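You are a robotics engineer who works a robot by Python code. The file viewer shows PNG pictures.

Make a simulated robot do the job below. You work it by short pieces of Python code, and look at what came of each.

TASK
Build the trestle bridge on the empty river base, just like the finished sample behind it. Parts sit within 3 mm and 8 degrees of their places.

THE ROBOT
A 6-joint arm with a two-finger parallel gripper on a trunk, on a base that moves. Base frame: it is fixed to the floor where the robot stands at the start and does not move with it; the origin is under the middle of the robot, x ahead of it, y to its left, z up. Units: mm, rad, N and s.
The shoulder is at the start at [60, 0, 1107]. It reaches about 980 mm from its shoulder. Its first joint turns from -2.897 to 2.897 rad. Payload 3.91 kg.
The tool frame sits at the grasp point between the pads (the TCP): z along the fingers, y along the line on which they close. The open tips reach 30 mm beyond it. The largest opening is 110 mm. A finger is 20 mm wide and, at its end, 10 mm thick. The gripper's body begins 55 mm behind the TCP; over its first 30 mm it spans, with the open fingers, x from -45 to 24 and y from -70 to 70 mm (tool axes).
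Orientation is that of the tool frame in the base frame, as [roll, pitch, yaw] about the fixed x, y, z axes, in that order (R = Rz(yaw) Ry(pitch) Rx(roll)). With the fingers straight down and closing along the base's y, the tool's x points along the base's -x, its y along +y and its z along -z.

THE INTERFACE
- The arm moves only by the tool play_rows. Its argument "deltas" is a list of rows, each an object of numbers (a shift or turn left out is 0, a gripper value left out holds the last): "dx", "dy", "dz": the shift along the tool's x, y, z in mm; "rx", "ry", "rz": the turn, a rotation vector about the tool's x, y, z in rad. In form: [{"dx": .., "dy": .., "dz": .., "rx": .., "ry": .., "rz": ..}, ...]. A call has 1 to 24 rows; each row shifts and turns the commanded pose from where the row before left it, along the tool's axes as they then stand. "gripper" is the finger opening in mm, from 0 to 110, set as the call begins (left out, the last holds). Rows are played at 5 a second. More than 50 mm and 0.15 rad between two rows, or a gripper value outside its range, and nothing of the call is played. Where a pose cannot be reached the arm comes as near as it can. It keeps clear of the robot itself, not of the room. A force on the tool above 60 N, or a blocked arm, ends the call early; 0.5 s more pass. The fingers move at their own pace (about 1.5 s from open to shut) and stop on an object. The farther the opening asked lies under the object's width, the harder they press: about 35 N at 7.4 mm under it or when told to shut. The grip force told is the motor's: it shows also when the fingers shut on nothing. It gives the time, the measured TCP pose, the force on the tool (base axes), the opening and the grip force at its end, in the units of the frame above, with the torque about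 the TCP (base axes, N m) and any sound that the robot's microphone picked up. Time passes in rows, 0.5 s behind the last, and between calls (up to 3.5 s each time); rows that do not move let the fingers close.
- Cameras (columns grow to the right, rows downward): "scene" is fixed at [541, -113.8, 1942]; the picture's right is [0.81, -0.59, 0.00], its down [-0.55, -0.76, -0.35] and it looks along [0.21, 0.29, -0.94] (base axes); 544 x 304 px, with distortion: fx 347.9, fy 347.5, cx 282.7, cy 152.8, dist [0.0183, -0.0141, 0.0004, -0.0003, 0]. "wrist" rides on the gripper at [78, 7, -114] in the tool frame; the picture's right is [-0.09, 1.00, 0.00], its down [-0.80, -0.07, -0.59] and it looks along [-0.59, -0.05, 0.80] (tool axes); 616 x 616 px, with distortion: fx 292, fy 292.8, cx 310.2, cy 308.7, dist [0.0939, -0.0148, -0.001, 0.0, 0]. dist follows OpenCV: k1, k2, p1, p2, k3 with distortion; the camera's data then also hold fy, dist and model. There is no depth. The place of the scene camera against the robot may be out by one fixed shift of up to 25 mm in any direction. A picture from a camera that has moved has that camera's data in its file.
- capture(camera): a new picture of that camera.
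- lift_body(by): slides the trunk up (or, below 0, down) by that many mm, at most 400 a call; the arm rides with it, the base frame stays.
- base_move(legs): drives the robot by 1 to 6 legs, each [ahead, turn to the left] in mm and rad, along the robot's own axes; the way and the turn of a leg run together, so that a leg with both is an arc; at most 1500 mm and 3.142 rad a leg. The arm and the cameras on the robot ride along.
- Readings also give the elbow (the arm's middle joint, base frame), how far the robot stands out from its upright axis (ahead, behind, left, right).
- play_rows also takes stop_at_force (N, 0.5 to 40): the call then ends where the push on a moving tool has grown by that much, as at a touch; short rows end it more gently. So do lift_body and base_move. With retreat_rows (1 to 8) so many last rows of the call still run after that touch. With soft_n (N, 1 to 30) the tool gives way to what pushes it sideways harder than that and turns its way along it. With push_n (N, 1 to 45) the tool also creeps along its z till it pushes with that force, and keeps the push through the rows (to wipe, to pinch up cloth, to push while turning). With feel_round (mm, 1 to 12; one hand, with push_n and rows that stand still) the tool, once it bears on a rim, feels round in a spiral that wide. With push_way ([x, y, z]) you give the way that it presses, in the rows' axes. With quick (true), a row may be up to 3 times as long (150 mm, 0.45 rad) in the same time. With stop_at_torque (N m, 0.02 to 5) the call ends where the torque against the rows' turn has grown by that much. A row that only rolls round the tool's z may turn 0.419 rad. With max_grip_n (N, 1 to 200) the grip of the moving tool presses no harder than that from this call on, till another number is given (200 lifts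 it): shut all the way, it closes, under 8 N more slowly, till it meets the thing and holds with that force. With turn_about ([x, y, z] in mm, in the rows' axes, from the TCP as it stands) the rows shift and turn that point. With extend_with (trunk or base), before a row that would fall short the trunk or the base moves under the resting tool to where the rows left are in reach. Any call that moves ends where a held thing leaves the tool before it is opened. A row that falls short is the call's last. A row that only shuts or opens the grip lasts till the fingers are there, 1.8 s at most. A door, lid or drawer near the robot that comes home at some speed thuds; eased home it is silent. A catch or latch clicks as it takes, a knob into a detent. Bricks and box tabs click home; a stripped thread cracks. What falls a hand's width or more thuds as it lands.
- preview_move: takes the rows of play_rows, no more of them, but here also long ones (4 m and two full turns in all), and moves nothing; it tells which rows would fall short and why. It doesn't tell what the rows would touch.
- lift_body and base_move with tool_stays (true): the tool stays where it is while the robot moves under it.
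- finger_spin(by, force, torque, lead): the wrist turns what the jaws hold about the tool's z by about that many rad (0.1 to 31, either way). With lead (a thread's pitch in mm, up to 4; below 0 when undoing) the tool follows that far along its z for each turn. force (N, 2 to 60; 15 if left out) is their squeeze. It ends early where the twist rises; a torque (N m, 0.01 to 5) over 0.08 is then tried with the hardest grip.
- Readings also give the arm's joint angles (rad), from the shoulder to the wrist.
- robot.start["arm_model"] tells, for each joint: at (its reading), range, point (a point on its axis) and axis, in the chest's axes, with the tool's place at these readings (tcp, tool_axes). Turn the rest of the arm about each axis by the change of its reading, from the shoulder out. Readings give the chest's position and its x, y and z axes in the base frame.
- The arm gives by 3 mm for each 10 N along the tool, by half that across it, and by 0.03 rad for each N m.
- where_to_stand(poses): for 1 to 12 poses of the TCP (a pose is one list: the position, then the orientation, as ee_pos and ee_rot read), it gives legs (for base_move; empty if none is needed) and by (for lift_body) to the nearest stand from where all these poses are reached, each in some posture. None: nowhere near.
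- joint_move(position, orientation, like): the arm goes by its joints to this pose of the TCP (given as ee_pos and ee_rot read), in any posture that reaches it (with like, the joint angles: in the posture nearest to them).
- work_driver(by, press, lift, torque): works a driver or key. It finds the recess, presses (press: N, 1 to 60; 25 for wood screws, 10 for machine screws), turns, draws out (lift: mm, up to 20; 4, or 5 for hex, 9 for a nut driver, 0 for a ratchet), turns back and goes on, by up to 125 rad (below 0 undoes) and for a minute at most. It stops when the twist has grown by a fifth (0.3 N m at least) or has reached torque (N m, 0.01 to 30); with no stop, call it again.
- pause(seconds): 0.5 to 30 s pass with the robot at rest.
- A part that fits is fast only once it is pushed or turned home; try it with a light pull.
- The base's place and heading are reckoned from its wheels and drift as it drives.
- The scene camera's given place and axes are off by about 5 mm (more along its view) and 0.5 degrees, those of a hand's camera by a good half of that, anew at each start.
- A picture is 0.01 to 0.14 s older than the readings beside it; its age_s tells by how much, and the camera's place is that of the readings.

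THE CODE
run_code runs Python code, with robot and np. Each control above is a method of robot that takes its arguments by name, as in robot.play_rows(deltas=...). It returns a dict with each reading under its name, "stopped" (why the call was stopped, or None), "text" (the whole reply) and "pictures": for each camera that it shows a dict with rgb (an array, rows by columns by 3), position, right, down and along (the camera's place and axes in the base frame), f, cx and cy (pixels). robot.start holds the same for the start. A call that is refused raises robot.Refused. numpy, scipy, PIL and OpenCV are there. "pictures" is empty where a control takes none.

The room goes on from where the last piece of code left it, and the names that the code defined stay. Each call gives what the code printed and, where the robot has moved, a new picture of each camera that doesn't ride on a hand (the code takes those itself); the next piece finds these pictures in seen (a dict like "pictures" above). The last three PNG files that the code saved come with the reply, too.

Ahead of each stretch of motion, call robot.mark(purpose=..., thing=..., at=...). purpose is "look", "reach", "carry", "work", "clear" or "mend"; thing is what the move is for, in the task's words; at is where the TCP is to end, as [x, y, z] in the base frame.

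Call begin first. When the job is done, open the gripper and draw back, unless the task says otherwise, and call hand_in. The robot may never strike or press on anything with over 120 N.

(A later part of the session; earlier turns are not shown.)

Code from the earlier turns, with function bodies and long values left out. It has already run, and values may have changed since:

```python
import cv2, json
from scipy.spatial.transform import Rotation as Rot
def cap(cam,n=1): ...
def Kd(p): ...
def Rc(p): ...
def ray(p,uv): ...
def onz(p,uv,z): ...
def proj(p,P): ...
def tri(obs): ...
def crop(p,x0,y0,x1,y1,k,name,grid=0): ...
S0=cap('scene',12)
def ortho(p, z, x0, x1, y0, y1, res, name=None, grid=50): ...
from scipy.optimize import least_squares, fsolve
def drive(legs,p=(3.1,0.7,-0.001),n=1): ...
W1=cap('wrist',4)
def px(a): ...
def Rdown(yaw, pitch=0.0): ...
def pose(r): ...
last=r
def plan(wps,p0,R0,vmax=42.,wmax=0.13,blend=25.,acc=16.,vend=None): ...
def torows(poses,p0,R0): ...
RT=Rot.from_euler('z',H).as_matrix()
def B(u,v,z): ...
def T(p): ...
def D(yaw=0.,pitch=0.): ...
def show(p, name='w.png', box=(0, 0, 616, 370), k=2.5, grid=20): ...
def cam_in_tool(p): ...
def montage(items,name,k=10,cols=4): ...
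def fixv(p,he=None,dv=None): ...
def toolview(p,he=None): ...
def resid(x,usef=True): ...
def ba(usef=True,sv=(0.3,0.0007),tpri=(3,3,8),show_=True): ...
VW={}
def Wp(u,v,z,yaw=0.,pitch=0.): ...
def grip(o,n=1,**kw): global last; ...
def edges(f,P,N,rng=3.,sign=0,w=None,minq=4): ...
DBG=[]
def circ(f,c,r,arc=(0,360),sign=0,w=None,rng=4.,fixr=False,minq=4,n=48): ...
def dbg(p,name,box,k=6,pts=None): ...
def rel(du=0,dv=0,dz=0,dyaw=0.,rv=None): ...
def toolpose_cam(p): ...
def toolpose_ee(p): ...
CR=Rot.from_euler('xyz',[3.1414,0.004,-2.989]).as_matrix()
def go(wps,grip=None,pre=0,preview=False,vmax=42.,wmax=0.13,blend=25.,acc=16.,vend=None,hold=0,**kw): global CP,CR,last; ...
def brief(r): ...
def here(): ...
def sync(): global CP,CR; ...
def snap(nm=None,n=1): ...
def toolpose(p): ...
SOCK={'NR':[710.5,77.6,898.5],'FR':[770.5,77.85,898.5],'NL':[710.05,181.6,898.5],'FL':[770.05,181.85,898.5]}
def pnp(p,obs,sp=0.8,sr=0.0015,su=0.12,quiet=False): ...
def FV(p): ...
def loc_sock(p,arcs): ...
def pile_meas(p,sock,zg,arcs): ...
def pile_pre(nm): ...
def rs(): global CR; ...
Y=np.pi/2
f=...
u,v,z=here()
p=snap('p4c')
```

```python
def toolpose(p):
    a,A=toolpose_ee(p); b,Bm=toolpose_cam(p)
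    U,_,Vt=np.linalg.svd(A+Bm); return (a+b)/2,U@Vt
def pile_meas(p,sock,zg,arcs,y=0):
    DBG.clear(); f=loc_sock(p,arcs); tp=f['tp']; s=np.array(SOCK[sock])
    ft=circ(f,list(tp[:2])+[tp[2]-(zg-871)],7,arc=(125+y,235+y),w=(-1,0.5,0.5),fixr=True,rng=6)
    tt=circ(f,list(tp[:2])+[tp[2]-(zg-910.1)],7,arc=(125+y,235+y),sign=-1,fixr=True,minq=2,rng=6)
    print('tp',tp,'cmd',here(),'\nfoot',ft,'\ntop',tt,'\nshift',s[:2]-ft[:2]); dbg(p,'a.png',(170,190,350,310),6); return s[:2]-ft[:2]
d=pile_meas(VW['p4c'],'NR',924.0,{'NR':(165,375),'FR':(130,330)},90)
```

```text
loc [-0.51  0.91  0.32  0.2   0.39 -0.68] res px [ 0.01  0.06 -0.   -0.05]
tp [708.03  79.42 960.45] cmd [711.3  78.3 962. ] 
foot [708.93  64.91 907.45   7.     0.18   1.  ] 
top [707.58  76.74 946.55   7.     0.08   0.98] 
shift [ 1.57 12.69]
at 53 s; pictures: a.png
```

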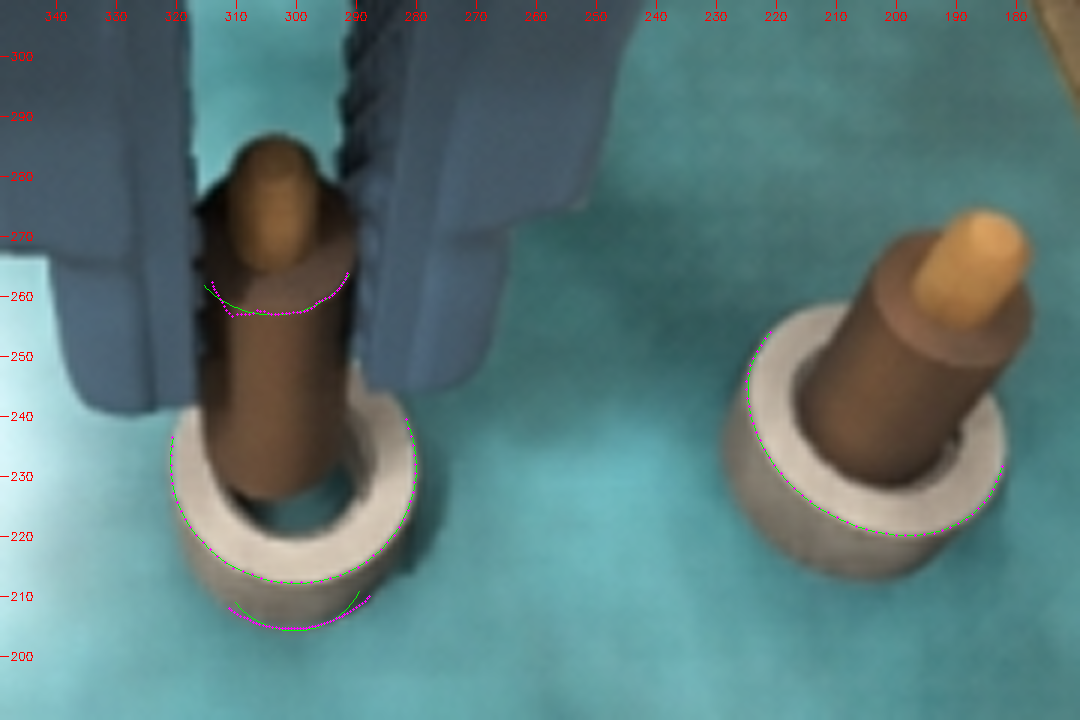

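```python
f=FV('p4c'); ft=circ(f,[707.6,77.0,907.45],7,arc=(240,320),w=(-1,0.5,0.5),fixr=True,rng=2); print(ft)
dbg(VW['p4c'],'a.png',(270,200,340,300),7)
d=np.array(SOCK['NR'][:2])-ft[:2]; print(d)
assert np.abs(d-[2.9,0.6]).max()<0.8
CP=B(*f['tp']); CR=RT@f['tR']
go([rel(d[0],d[1],-3),rel(d[0],d[1],-25.5)],vmax=5,blend=2,acc=5,stop_at_force=7,hold=1)
p=snap('p4d'); show(p,'b.png',(250,190,380,320),5,10)
```

```text
[708.01  77.11 907.45   7.     0.02   1.  ]
[2.49 0.49]
t 54.0 F(T) [ 0.03  0.2  -0.3 ] Tq [0.02, 0.03, 0.01] open 12.8 grip 20.8 stop stopped in row 5: the force on the tool changed by as much as was aske
    T [713.52  79.02 950.  ] err [ 3.   -0.89  0.  ] [-0.001, 0.0008, 0.001]
at 54 s; pictures: scene, a.png, b.png
```

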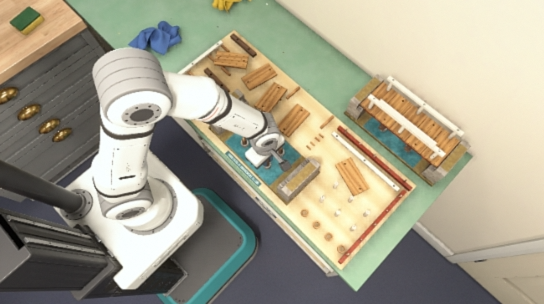

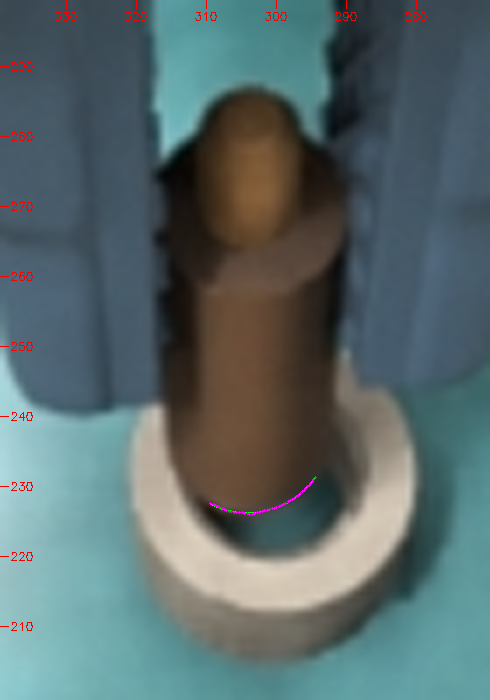

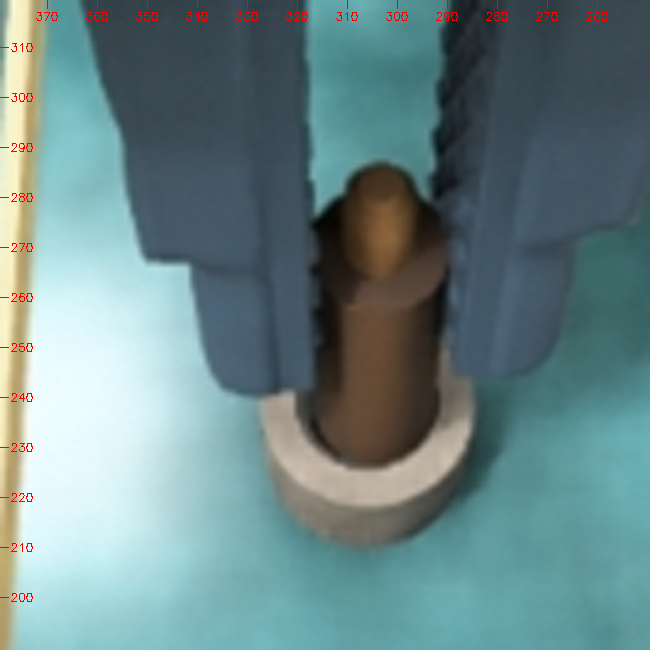

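```python
p=VW['p4d']; DBG.clear(); f=loc_sock(p,{'NR':(185,355),'FR':(130,330)}); print(f['tp'],here())
g=FV('p4c'); ftool=g['tR'].T@(ft[:3]-g['tp']); print('foot in tool',ftool,'now',f['tp']+f['tR']@ftool)
dbg(p,'a.png',(170,190,350,310),6)
print(last['text'])
```

```text
loc [-1.85  0.43  0.13  0.08  0.7  -0.88] res px [ 0.03  0.06 -0.   -0.06]
[711.58  79.34 950.23] [710.52  79.91 950.  ]
foot in tool [ 2.47 -0.07 52.99] now [711.49  77.01 897.24]
clock: 54.0
ee_pos: [692.2, 190.3, 950.0]
ee_rot: [3.139, 0.002, -1.41]
wrist_force: [0.0, 0.2, -0.3]
wrist_torque: [0.02, 0.03, 0.01]
opening: 12.8
grasp_force: 20.8
joint angles: [0.408, 0.34, 0.0, 2.347, 0.007, 0.456, -1.953]
elbow: [501.0, 232.2, 1467.1]
joints allow a turn about the tool's z of: [4.887, -1.047]
trunk travel left (down, up): [-532.0, 78.0]
robot x, y, heading: [278.7, 256.4, 0.193]
stands out: [453.0, 260.0, 270.0, 263.0]
chest position: [275.8, 256.8, 1106.2]
chest axes: [[0.9818, 0.19, -0.0002], [-0.19, 0.9818, 0.0001], [0.0002, 0.0, 1.0]]
stopped in row 5: the force on the tool changed by as much as was asked; the commanded pose now lies on the row's line, as far along as the tool got
at 54 s; pictures: a.png
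```

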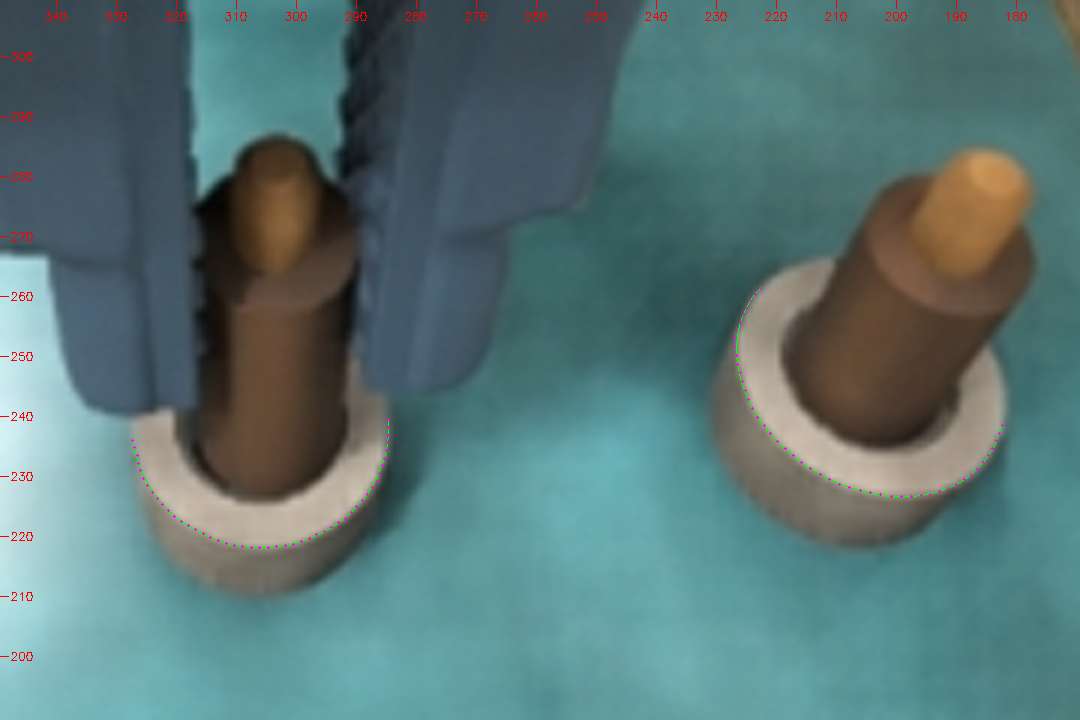

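```python
CP=B(*f['tp']); CR=RT@f['tR']
go([rel(-0.9,0.5,0.3),rel(-0.9,0.5,-15)],vmax=3.5,blend=1,acc=3,stop_at_force=8,hold=1)
p=snap('p4e'); DBG.clear(); f=loc_sock(p,{'NR':(215,325),'FR':(130,330)}); print(f['tp'],here(),f['tp']+f['tR']@ftool); dbg(p,'a.png',(170,190,350,310),6)
```

```text
t 56.0 F(T) [-0.17 -1.09  0.8 ] Tq [-0.04, -0.02, 0.01] open 12.8 grip 21.1 stop stopped in row 7: the force on the tool changed by as much as was aske
    T [712.09  79.55 938.2 ] err [ 1.4  -0.29 -0.  ] [-0.0006, -0.0026, 0.0015]
loc [-1.25  0.27 -0.31  0.04  0.6  -0.75] res px [ 0.01  0.05  0.01 -0.05]
[710.89  79.95 938.  ] [710.68  79.84 938.2 ] [710.88  77.62 885.01]
at 56 s; pictures: scene, a.png
```

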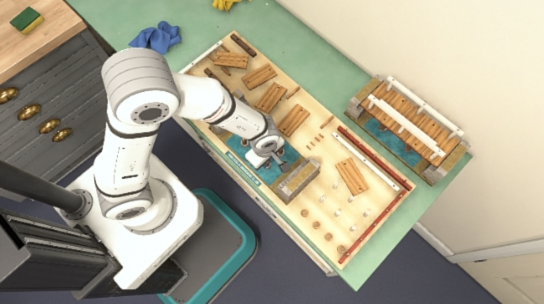

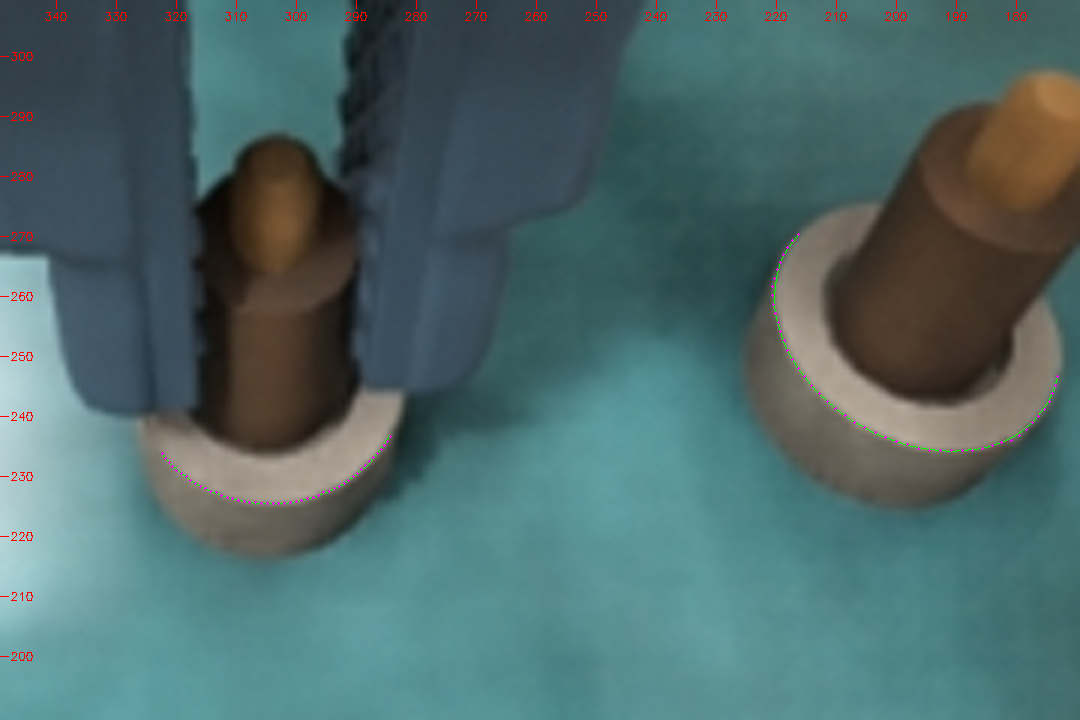

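```python
CP=B(*f['tp']); CR=RT@f['tR']
LM=[(SOCK['NR'],(267,164)),(SOCK['FR'],(280,151.4)),(SOCK['NL'],(244.2,142.2)),(SOCK['FL'],(257.4,130.4)),
    ([841.5,132.3,877.8],(283.6,128.6)),([660+7,-55.4,871],(286.3,204.3)),([967.3,-139.6,897.6],(373.3,155.6)),([805,-281.5,912.7],(375,223.8)),([689.2,-260,921],(342.8,247.6))]
def scn(x,S=None):
    o=dict(S0 if S is None else S); R=Rot.from_rotvec(x[3:]).as_matrix()@RT.T@Rc(S0); o.update(position=T(S0['position'])+x[:3],right=R[:,0],down=R[:,1],along=R[:,2]); return o
so=least_squares(lambda x:np.r_[np.concatenate([proj(scn(x),X)-uv for X,uv in LM])/0.4,x[:3]/30,x[3:]/[0.01,0.01,0.03]],np.zeros(6),x_scale=[10,10,10,.01,.01,.01])
print(so.x,so.fun); SX=so.x; SC=scn(SX)
ortho(SC,880,620,1020,-320,600,0.6,'a.png',50)
for nm,uv,z in [('capA',[(210.4,73.8),(221.2,84.8)],885),('capB',[(236.8,38.8),(248,48.8)],885),('railL',[(165,83.6),(192,63.2),(217.4,43.6)],885),('railF',[(336.4,135.6),(364,160),(393.4,185.3)],880),
  ('plank1',[(218.5,56.8),(243.3,60.3)],883),('plank2',[(247.4,81.5),(269.4,69)],879),('plank3',[(262.4,105.6),(278,87)],880),('plank4',[(283.6,128.6),(301,109.6)],879),('plank5',[(344.4,163.4),(359.7,188.2)],879)]:
    q=onz(SC,uv,z); d_=q[-1]-q[0]; print(nm,q.mean(0),'len',np.linalg.norm(d_).round(1),'ang',np.degrees(np.arctan2(d_[1],d_[0])).round(1))
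```

```text
[ -3.38 -16.84  -6.51   0.     0.01   0.01] [-1.37 -0.39  0.1  -0.47 -0.31 -0.02  0.58 -0.69  0.93 -0.31  0.31  1.88
 -1.33  0.92  0.2   0.33  0.85 -1.21 -0.11 -0.56 -0.22  0.42  1.32  0.3 ]
capA [802.48 432.37 885.  ] len 60.5 ang -92.2
capB [969.09 477.36 885.  ] len 61.4 ang -90.6
railL [785.5  542.91 885.  ] len 239.5 ang -0.4
railF [ 945.27 -127.37  880.  ] len 238.0 ang -89.7
plank1 [897.76 460.56 883.  ] len 91.2 ang -54.3
plank2 [921.94 342.03 879.  ] len 91.8 ang -11.0
plank3 [892.84 251.47 880.  ] len 89.6 ang 9.3
plank4 [885.62 136.79 879.  ] len 91.8 ang 5.4
plank5 [ 878.67 -135.11  879.  ] len 91.9 ang -107.1
at 56 s; pictures: a.png
```

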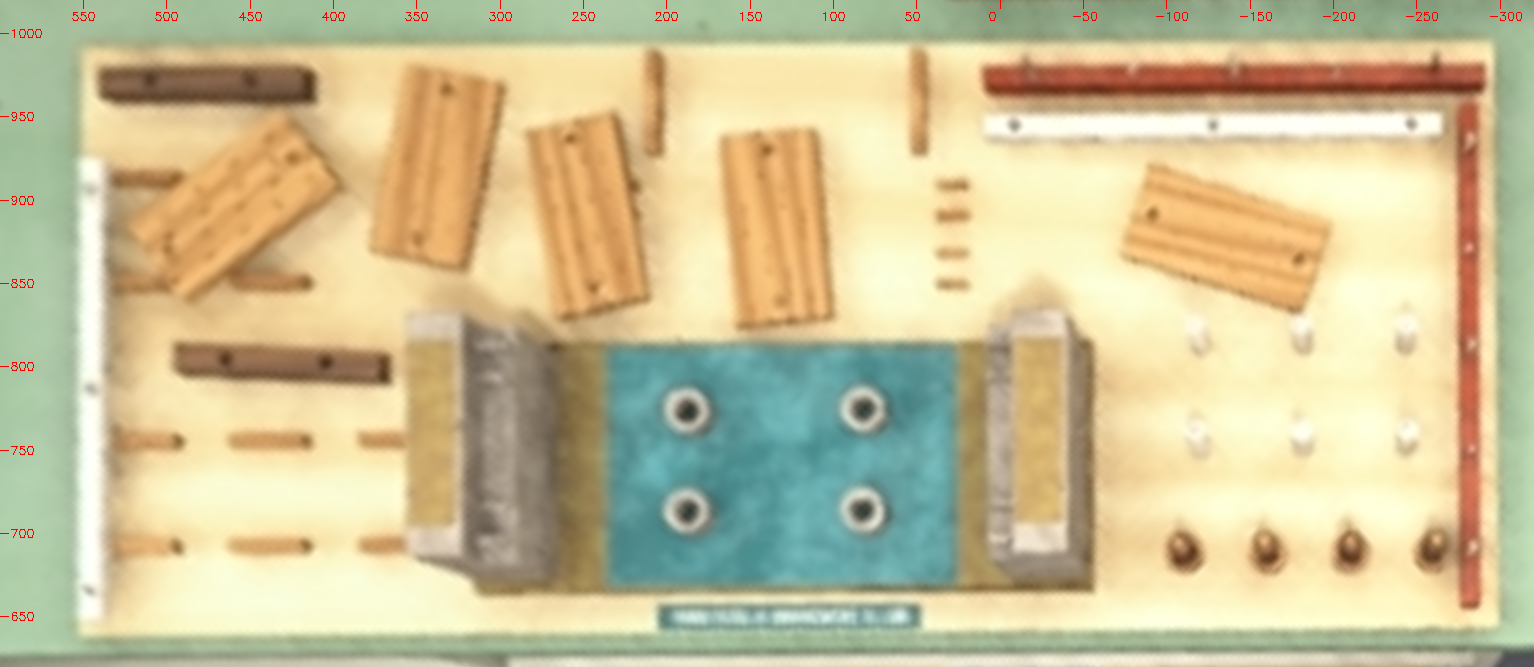

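```python
u,v,z=here()
robot.mark(purpose='reach',thing='first cap beam',at=B(802,432,904).tolist())
go([Wp(u,v,985,Y),Wp(740,200,1020,Y),Wp(795,390,1020,Y),Wp(802,432,990,Y-0.03),Wp(802,432,965,Y-0.035)],grip=36,pre=1,blend=20,vend=12,hold=1)
p=snap('cAh'); show(p,'b.png')
```

```text
t 59.8 F(T) [-0.15  0.33  0.1 ] Tq [-0.03, 0.0, -0.01] open 35.4 grip 0.1 stop 
    T [802.3  432.25 964.6 ] err [ 0.3   0.25 -0.4 ] [-0.0002, -0.0046, 0.0008]
at 60 s; pictures: scene, b.png
```

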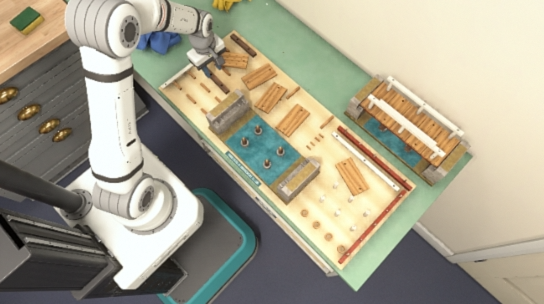

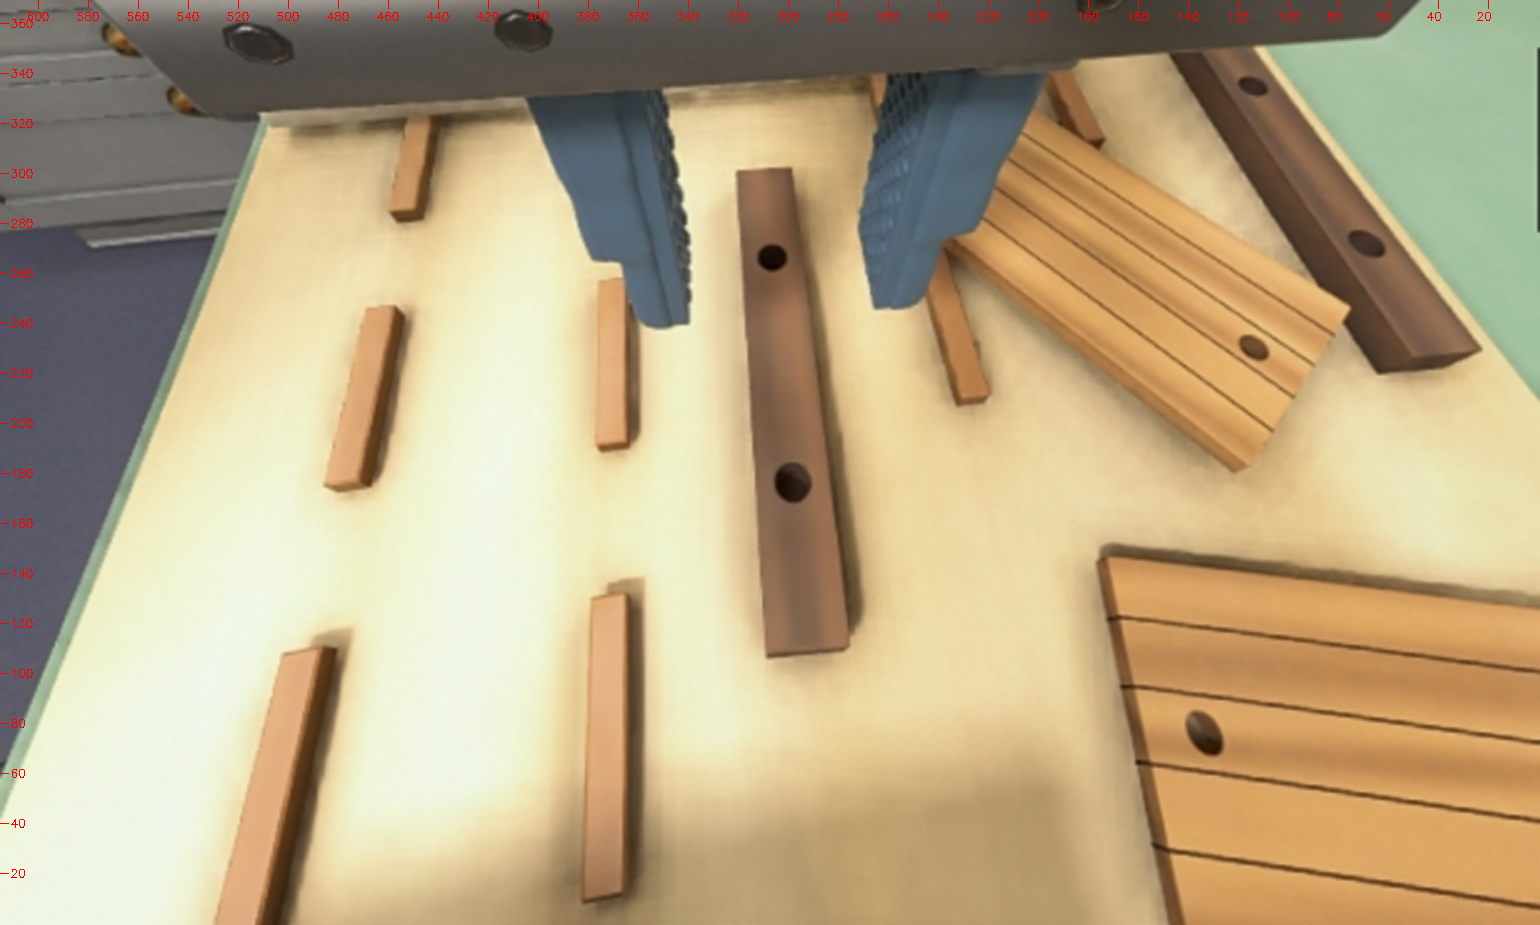

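```python
def hole(f,uv,z,r=4.,sign=1,**k):
    return circ(f,onz(f,uv,z),r,sign=sign,**k)
p=VW['cAh']; f=fixv(p); DBG.clear(); print(f['tp'])
for z in (883,885,887):
    a=hole(f,(298.3,176.5),z); b=hole(f,(306.3,266.5),z); d_=b[:2]-a[:2]
    print(a,b,'mid',(a[:2]+b[:2])/2,'len',np.linalg.norm(d_),'ang',np.arctan2(d_[1],d_[0])-Y)
    a=hole(f,(68.5,272),z); b=hole(f,(114,335),z); d_=b[:2]-a[:2]
    print('  B',a,b,'mid',(a[:2]+b[:2])/2,'len',np.linalg.norm(d_),'ang',np.arctan2(d_[1],d_[0])-Y)
print(onz(f,[(308.8,106.3),(275.8,109.7),(320.3,300.6),(298.6,302.3)],885))
dbg(p,'a.png',(20,90,340,350),4.5)
```

```text
[802.48 432.6  964.23]
[803.37 403.43 883.     4.39   0.02   1.  ] [805.97 463.77 883.     4.26   0.02   1.  ] mid [804.67 433.6 ] len 60.400908750177535 ang -0.04311547419472306
  B [975.37 450.44 883.     4.37   0.03   1.  ] [975.2  510.78 883.     4.28   0.04   1.  ] mid [975.29 480.61] len 60.33743452410232 ang 0.0026907098389941098
[803.24 402.99 885.     4.34   0.02   1.  ] [805.81 462.71 885.     4.22   0.02   1.  ] mid [804.53 432.85] len 59.77086666219271 ang -0.043114819000765525
  B [973.44 449.52 885.     4.32   0.03   1.  ] [973.28 509.22 885.     4.23   0.04   1.  ] mid [973.36 479.37] len 59.70803624486743 ang 0.002689953257826838
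[803.1  402.56 887.     4.3    0.02   1.  ] [805.65 461.65 887.     4.18   0.02   1.  ] mid [804.38 432.1 ] len 59.140824276263274 ang -0.043114145351103916
  B [971.51 448.59 887.     4.28   0.03   1.  ] [971.35 507.67 887.     4.19   0.04   1.  ] mid [971.43 478.13] len 59.07865930364658 ang 0.002689221307362155
[[793.04 371.07 885.  ]
 [810.4  370.5  885.  ]
 [798.78 493.91 885.  ]
 [816.06 493.56 885.  ]]
at 60 s; pictures: a.png
```

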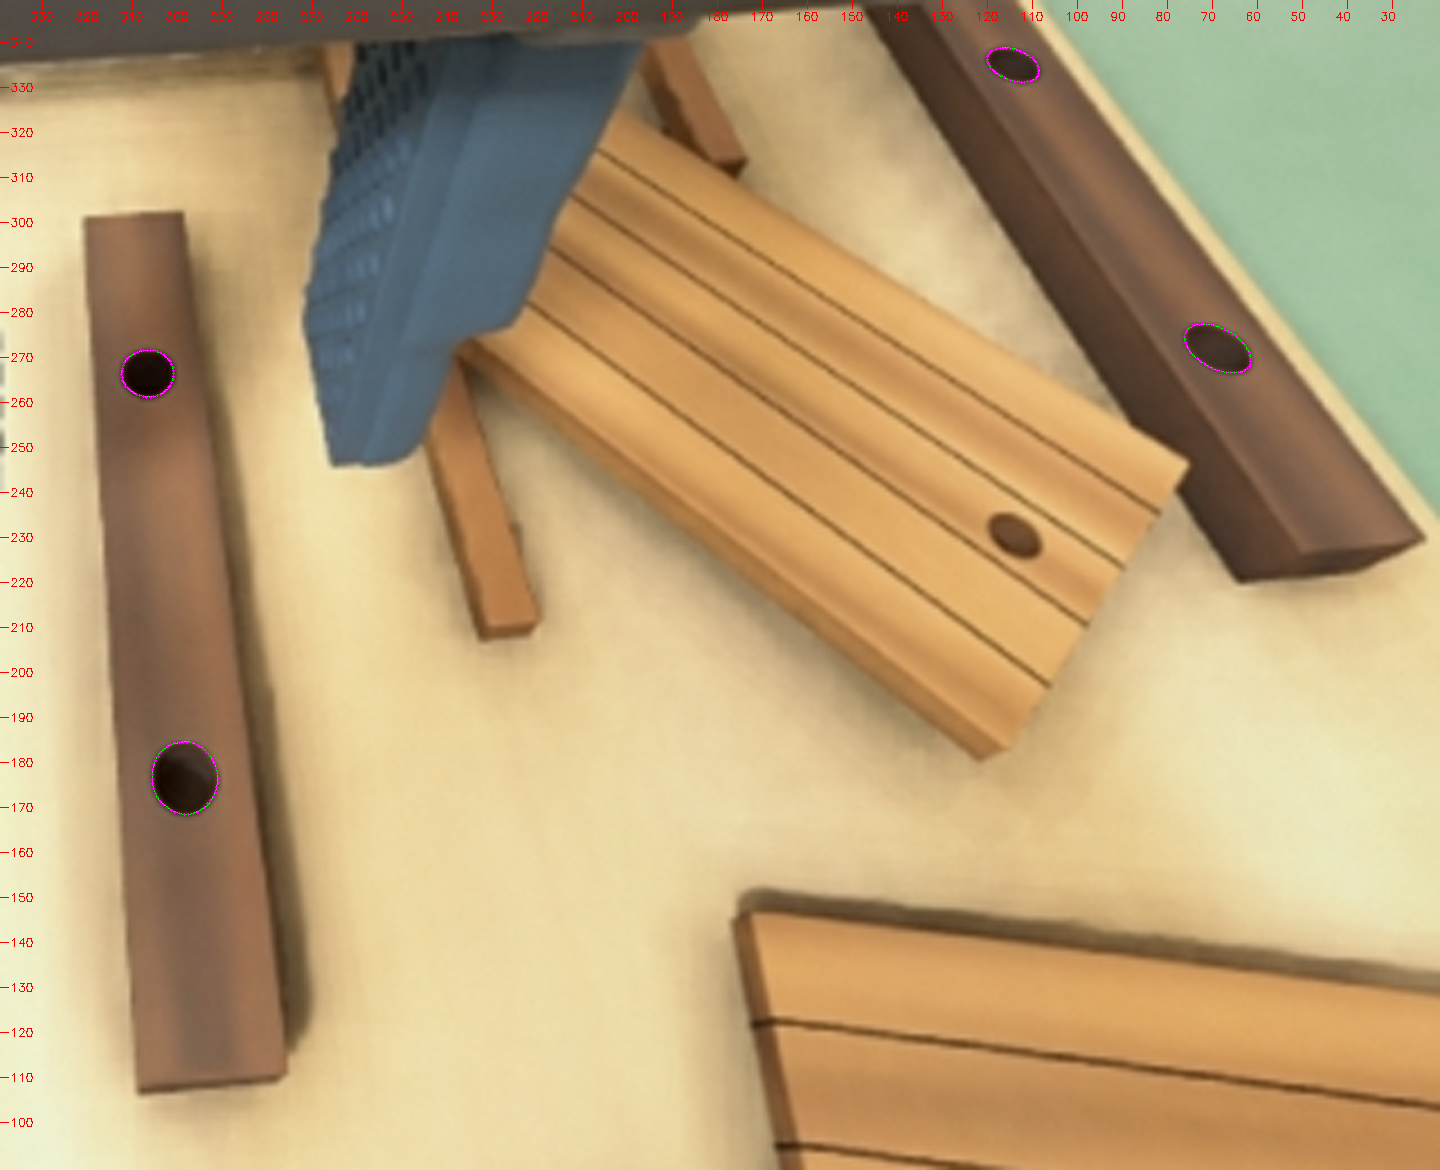

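```python
CP=B(*f['tp']); CR=RT@f['tR']
go([Wp(804.6,433.1,935,Y-0.043),Wp(804.6,433.1,904,Y-0.043)],blend=10,acc=10,vend=6,hold=1)
p=snap('cAa'); f=fixv(p); DBG.clear()
def two(f,cen,ang,half,z,r=4.3,arcs=((0,360),(0,360)),**k):
    e=np.array([np.cos(ang),np.sin(ang)]); o=[circ(f,list(np.array(cen)+s*half*e)+[z],r,sign=1,arc=a,**k) for s,a in zip((-1,1),arcs)]
    return o
def intool(f,X): return f['tR'].T@(np.array(X[:3])-f['tp'])
a,b=two(f,(804.6,433.1),Y-0.043,30,884.3); print(f['tp'],a,b,np.linalg.norm(a[:2]-b[:2]),intool(f,a),intool(f,b))
dbg(p,'a.png',(240,100,370,345),4.5)
```

```text
t 61.5 F(T) [0.03 0.2  0.5 ] Tq [-0.03, 0.02, 0.01] open 35.4 grip 0.1 stop 
    T [806.37 431.7  903.8 ] err [ 1.77 -1.4  -0.2 ] [-0.0022, -0.0045, -0.0002]
[806.42 431.58 903.43] [803.72 402.22 884.3    4.34   0.03   1.  ] [806.36 461.96 884.3    4.28   0.02   1.  ] 59.80061518311195 [29.42  1.51 19.17] [-30.38   1.45  19.08]
at 61 s; pictures: scene, a.png
```

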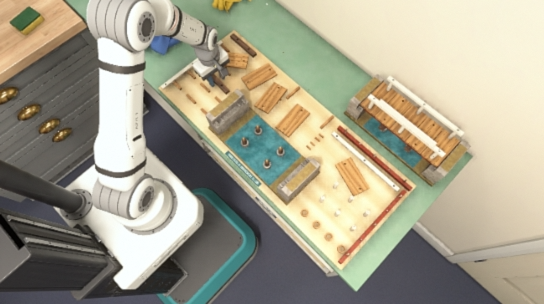

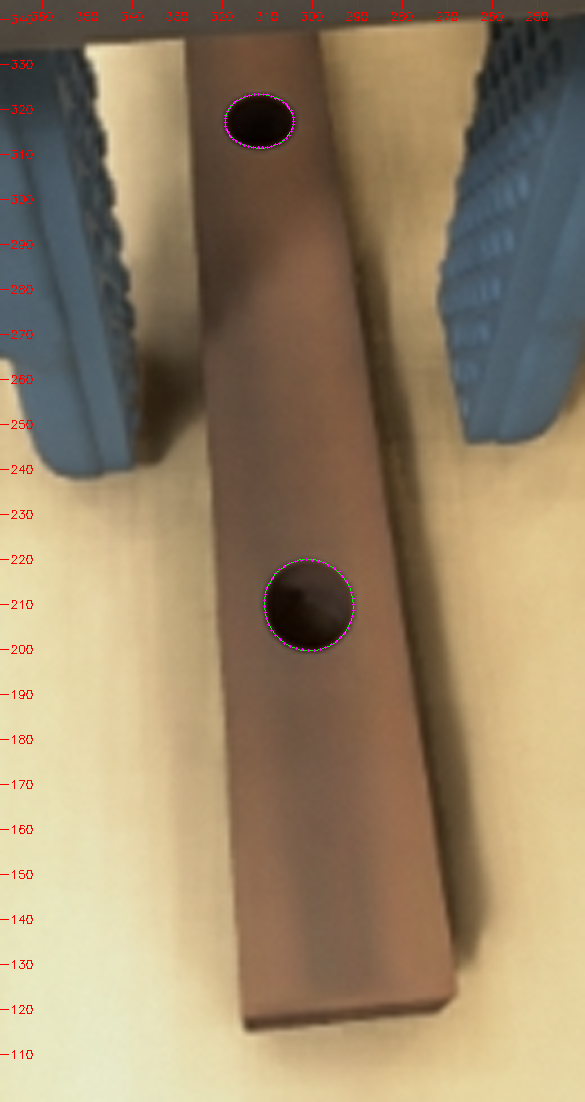

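```python
CP=B(*f['tp']); CR=RT@f['tR']
go([rel(-1.2,0,0)],grip=9,hold=3)
u,v,z=here()
robot.mark(purpose='carry',thing='first cap beam onto the right piles',at=B(740,77.7,956).tolist())
go([Wp(u,v,985,Y-0.043),Wp(785,385,1020,Y-0.3),Wp(750,200,1020,0.35),Wp(740,77.7,1005,0.004),Wp(740,77.7,975,0.004)],blend=20,vend=10,hold=1)
p=snap('cAc'); show(p,'b.png')
```

```text
t 62.4 F(T) [ 0.2  -0.64 -0.3 ] Tq [0.01, 0.01, -0.03] open 17.3 grip 19.7 stop 
    ['mean force: [0.15, 0.07, 0.05]']
    T [804.89 431.33 903.7 ] err [-0.33 -0.25  0.27] [0.0057, 0.0057, -0.0001]
t 66.4 F(T) [-0.71  0.62 -0.1 ] Tq [0.04, 0.01, -0.01] open 17.0 grip 27.6 stop 
    T [738.15  78.53 976.8 ] err [-1.85  0.83  1.8 ] [0.0036, 0.007, 0.0006]
at 66 s; pictures: scene, b.png
```

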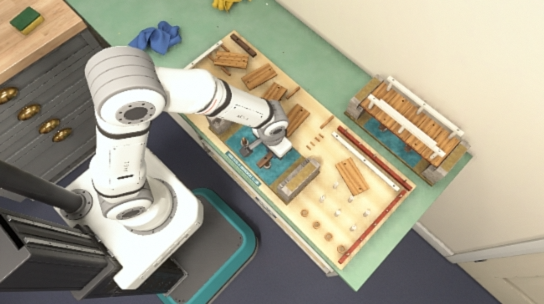

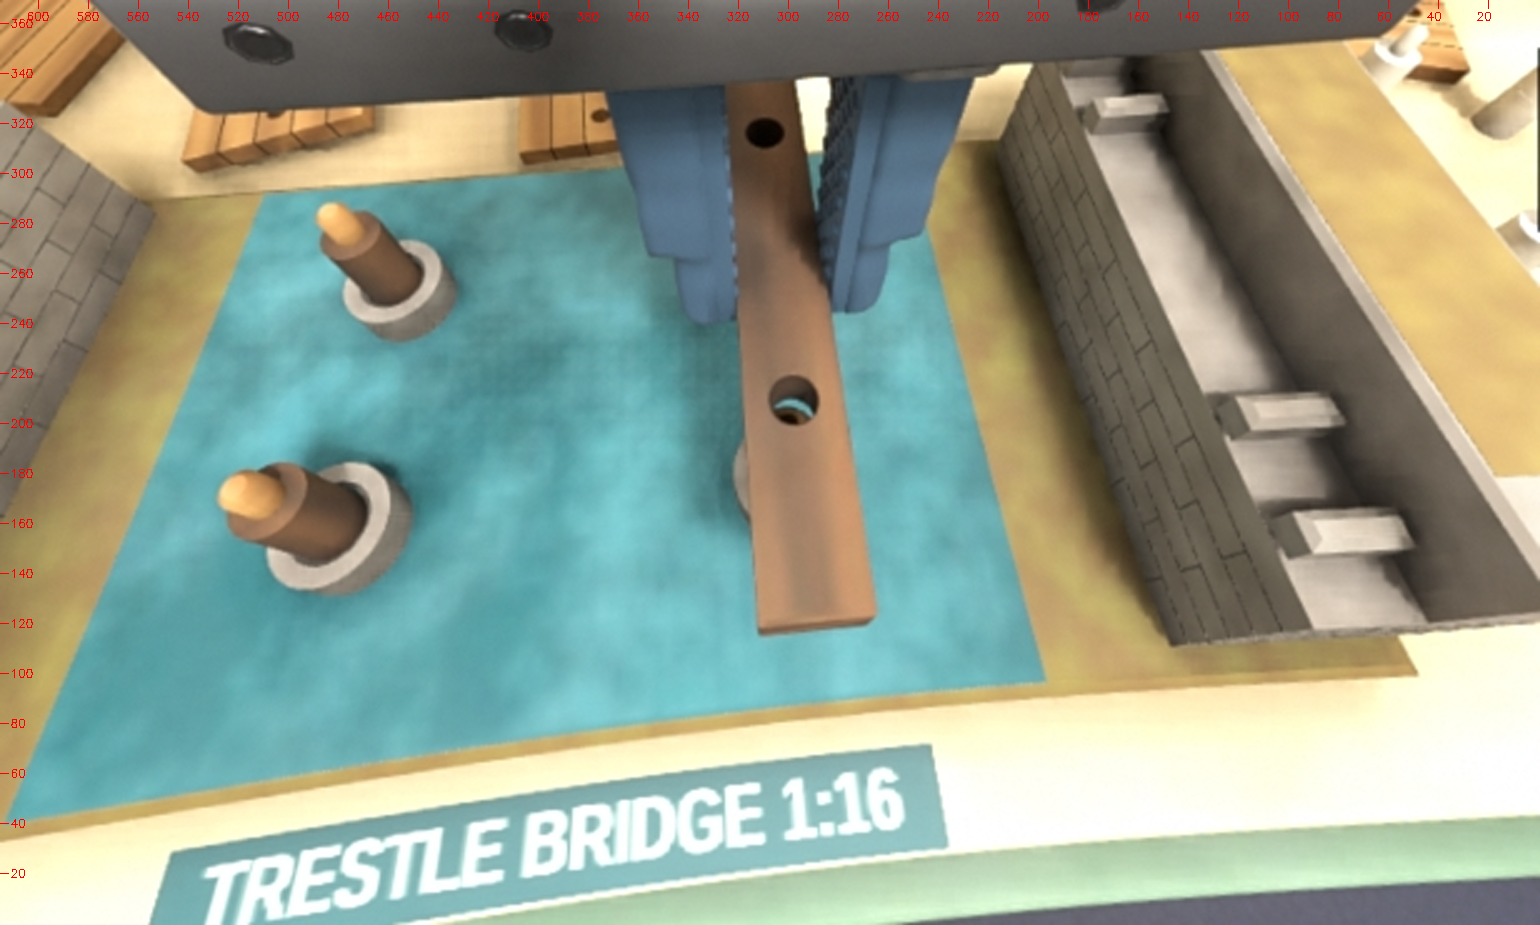

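```python
BC=np.array([740.28,129.72,0]); BY=0.0043; RB=Rot.from_euler('z',BY).as_matrix()
def Bp(a,b,z): return BC+RB@np.array([a,b,z],float)
def Bi(X): return (np.array(X)[...,:3]-BC)@RB
def seg(A,B_,N,n=20,**k):
    A,B_=np.array(A,float),np.array(B_,float); t=np.linspace(0,1,n)[:,None]; return (A+(B_-A)*t,np.tile(np.array(N,float),(n,1)),k)
def arc(c,r,a=(0,360),n=32,**k):
    t=np.radians(np.linspace(a[0],a[1],n)); N=np.c_[np.cos(t),np.sin(t),0*t]; return (np.array(c,float)+r*N,N,k)
def xf(curves,R,t): return [(P@R.T+t,N@R.T,k) for P,N,k in curves]
def handmask(o):
    tv=toolview(W1); m=np.zeros((616,616),np.uint8)
    cv2.fillPoly(m,[np.array([(40,372),(60,350),(535,320),(616,395),(616,616),(0,616),(0,400)],np.int32)],1)
    for s in(-1,1):
        for z0,z1,th in((10,31,11.5),(-55,13,22)):
            P=[(x,s*y,z) for x in(-10.5,10.5) for y in(o/2-0.3,o/2+th) for z in(z0,z1)]
            cv2.fillConvexPoly(m,cv2.convexHull(proj(tv,P).astype(np.int32)),1)
    return cv2.dilate(m,np.ones((5,5),np.uint8))
def collect(f,curves,rng,mask):
    out=[]
    for P,N,k in curves:
        uv0=proj(f,P); vis=(uv0>4).all(1)&(uv0<611).all(1)&(((P-f['position'])@f['along'])>20)&(np.linalg.norm(((P-f['position'])@Rc(f))[:,:2],axis=1)<1.45*((P-f['position'])@f['along']))
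        if vis.sum()<2: continue
        uv,ok,n=edges(f,P,N,rng,k.get('sign',0),k.get('w'),k.get('minq',4)); ok&=vis
        ii=np.clip(uv0.astype(int),0,615); ok&=mask[ii[:,1],ii[:,0]]==0
        out.append((ok,uv,n,curves.index((P,N,k)) if False else None,P))
    return out
def fitgen(model,x0,sig,mask,rngs=(5,3,2,1.5),su=0.35,xs=None):
    """model(x)->(view,curves)"""
    x=np.array(x0,float); sig=np.array(sig,float)
    for rng in rngs:
        f,cs=model(x); data=[]
        for i,c in enumerate(cs):
            o=collect(f,[c],rng,mask)
            if o and o[0][0].any(): data.append((i,)+o[0][:3])
        def fn(x_,raw=False):
            f,cs=model(x_); P=np.vstack([cs[i][0][ok] for i,ok,uv,n in data]); UV=np.vstack([uv[ok] for i,ok,uv,n in data]); Nn=np.vstack([n[ok] for i,ok,uv,n in data])
            r=((proj(f,P).reshape(-1,2)-UV)*Nn).sum(1)
            if raw: return r
            c=max(0.3,rng/5); r=np.sign(r)*c*np.sqrt(np.log1p((r/c)**2))
            return np.r_[r/su,(x_-x0)/sig]
        so=least_squares(fn,x,x_scale=sig); x=so.x
    r=fn(x,True); f,cs=model(x)
    for i,ok,uv,n in data: DBG.append((uv[ok],proj(f,cs[i][0][ok])))
    sd=np.sqrt(np.diag(np.linalg.inv(so.jac.T@so.jac)))
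    return x,sd,(len(r),float(np.round(np.median(np.abs(r)),2)),float(np.round((np.abs(r)<0.5).mean(),2)))
def locate(p,curves,sp=1.0,sr=0.0015,mask=None,quiet=False):
    m=handmask(p['r']['opening']) if mask is None else mask
    x,sd,q=fitgen(lambda x:(fixv(p,None,x),curves),np.zeros(6),[sp]*3+[sr]*3,m); p['dv']=x; f=FV(p)
    if not quiet: print('loc',x*[1,1,1,1e3,1e3,1e3],'sd',sd*[1,1,1,1e3,1e3,1e3],q,'tp',f['tp'])
    return f
WR=(1,0,-1)
def river(a0,a1,b0,b1,z):
    return [seg((a0+3,b0,z),(a1-3,b0,z),(0,-1,0),30,w=WR),seg((a0+3,b1,z),(a1-3,b1,z),(0,1,0),30,w=WR),seg((a0,b0+3,z),(a0,b1-3,z),(-1,0,0),40,w=WR),seg((a1,b0+3,z),(a1,b1-3,z),(1,0,0),40,w=WR)]
loc_sock(VW['p1c'],{'NR':(0,360),'NL':(0,360),'FL':(0,360),'FR':(75,285)})
for vn in('p1c','p2c','p3c','p4c'):
    f=FV(vn); x,sd,q=fitgen(lambda x:(f,xf(river(*x,884.5),RB,BC)),[-72,72,-105,105],[3]*4,handmask(13)); print(vn,x,sd,q)
DBG.clear()
```

```text
loc [-1.08 -0.21  0.12 -0.03 -0.07  0.08] res px [-0.   -0.03 -0.02 -0.02  0.01  0.03  0.02  0.01]
p1c [ -72.     72.48 -105.11  104.98] [3.   0.07 0.04 0.05] (65, 0.03, 1.0)
p2c [ -72.57   71.44 -103.61  105.21] [0.03 0.08 0.06 0.04] (74, 0.05, 1.0)
p3c [ -72.65   72.   -105.46  104.74] [0.03 3.   0.05 0.05] (90, 0.03, 1.0)
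p4c [ -72.49   72.61 -104.98  105.  ] [0.06 0.05 0.03 3.  ] (72, 0.04, 1.0)
at 66 s; pictures: none, as the robot has not moved
```

```python
RIV=xf(river(-72.5,72.5,-105,105,884.5),RB,BC)
def socks(names,a=(0,360)): return [arc(SOCK[n],12.5,a,w=(-1,0,0)) for n in names]
def objfit(p,curves,X0,yaw0,sig=(3,3,3,0.02,0.02,0.03),mask=None,R0=None,rngs=(5,3,2,1.5),f=None,quiet=False):
    f=FV(p) if f is None else f; m=handmask(p['r']['opening']) if mask is None else mask
    R0=Rot.from_euler('z',yaw0).as_matrix() if R0 is None else R0
    x,sd,q=fitgen(lambda x:(f,xf(curves,Rot.from_rotvec(x[3:]).as_matrix()@R0,np.array(X0)+x[:3])),np.zeros(6),sig,m,rngs)
    R=Rot.from_rotvec(x[3:]).as_matrix()@R0; X=np.array(X0)+x[:3]
    if not quiet: print('obj',X,'rpy',np.round(Rot.from_matrix(R).as_euler('xyz'),4).tolist(),'sd',sd*[1,1,1,1e3,1e3,1e3],q)
    return X,R
CAP=[arc((-30,0,0),4.33,sign=1),arc((30,0,0),4.33,sign=1)]
p=VW['cAc']; DBG.clear(); f=locate(p,RIV+socks(['NL','FL'],(170,380)))
X,R=objfit(p,CAP,f['tp']+[0.5,0,-19.3],0.004,sig=(3,2,0.5,.003,.01,.02))
print('in tool',intool(f,X))
for n in('NL','FL'): print(circ(f,SOCK[n][:2]+[923.6],7,arc=(0,360),fixr=True,rng=2,minq=3))
dbg(p,'a.png',(180,60,616,340),3.4)
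```

```text
loc [-0.76 -0.95  0.3  -0.82 -0.92 -1.33] sd [0.08 0.09 0.09 0.76 0.79 0.31] (172, 0.04, 0.99) tp [738.07  77.38 977.  ]
obj [738.29  77.7  957.29] rpy [0.0002, 0.0188, 0.0026] sd [0.17 0.04 0.37 2.98 5.15 1.23] (64, 0.06, 0.98)
in tool [-0.33  0.25 19.71]
[709.96 182.15 923.6    7.     0.09   0.9 ]
[770.1  182.11 923.6    7.     0.08   0.92]
at 66 s; pictures: a.png
```

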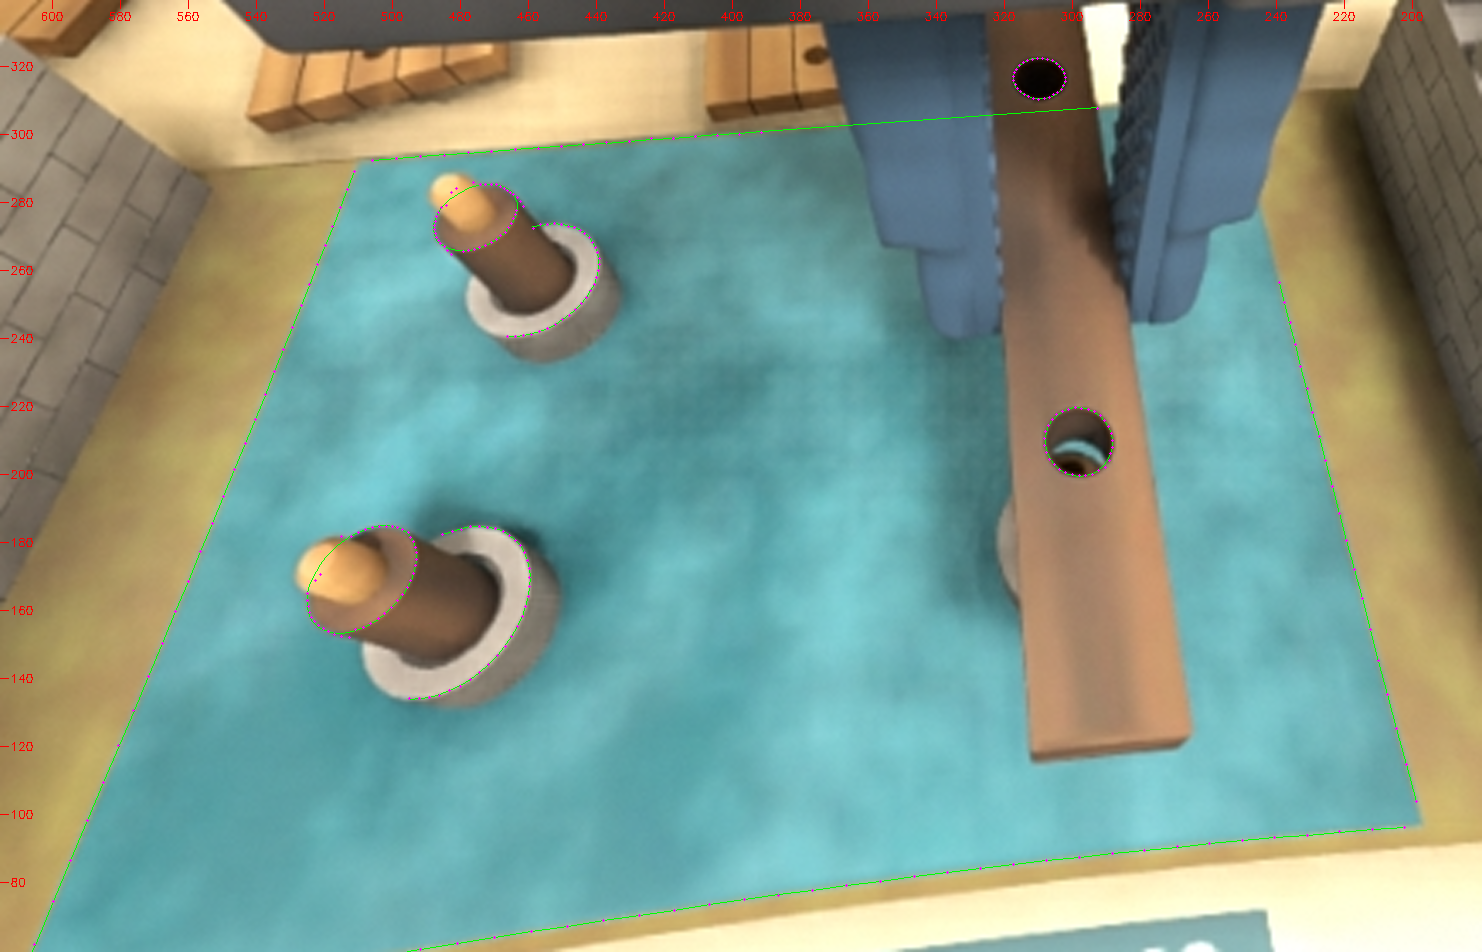

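```python
def setloc(f):
    global CP,CR
    CP=B(*f['tp']); CR=RT@f['tR']
def align(f,X,R,Xt,Rt):
    "tool pose (base frame) that brings the held thing from X,R to Xt,Rt (table axes)"
    dR=Rt@R.T; return B(*(np.array(Xt)+dR@(f['tp']-X))),RT@dR@f['tR']
setloc(f)
w1=rel(2.1,0,-4,0.0017,(0,-0.008,0)); w2=(w1[0]+[0,0,-18.5],w1[1])
go([w1,w2],vmax=4,blend=2,acc=4,stop_at_force=8,hold=1)
p=snap('cAd'); DBG.clear(); f=locate(p,RIV+socks(['NL','FL'],(170,380)))
X,R=objfit(p,CAP,f['tp']+[0.3,0,-19.5],0.004,sig=(3,2,0.5,.003,.01,.02)); dbg(p,'a.png',(180,60,616,340),3.4)
```

```text
t 68.6 F(T) [-0.13 -0.18  1.5 ] Tq [-0.02, 0.08, -0.01] open 17.0 grip 27.3 stop stopped in row 8: the force on the tool changed by as much as was aske
    T [741.08  77.87 957.3 ] err [0.91 0.48 0.  ] [0.0007, -0.0026, -0.0021]
loc [-0.78 -0.14  1.14 -0.5   0.09 -1.02] sd [0.07 0.08 0.08 0.72 0.81 0.3 ] (161, 0.04, 0.99) tp [739.86  77.28 958.33]
obj [740.22  77.63 938.73] rpy [-0.0, 0.0092, 0.0018] sd [0.17 0.04 0.36 2.99 5.08 1.21] (64, 0.05, 0.97)
at 69 s; pictures: scene, a.png
```

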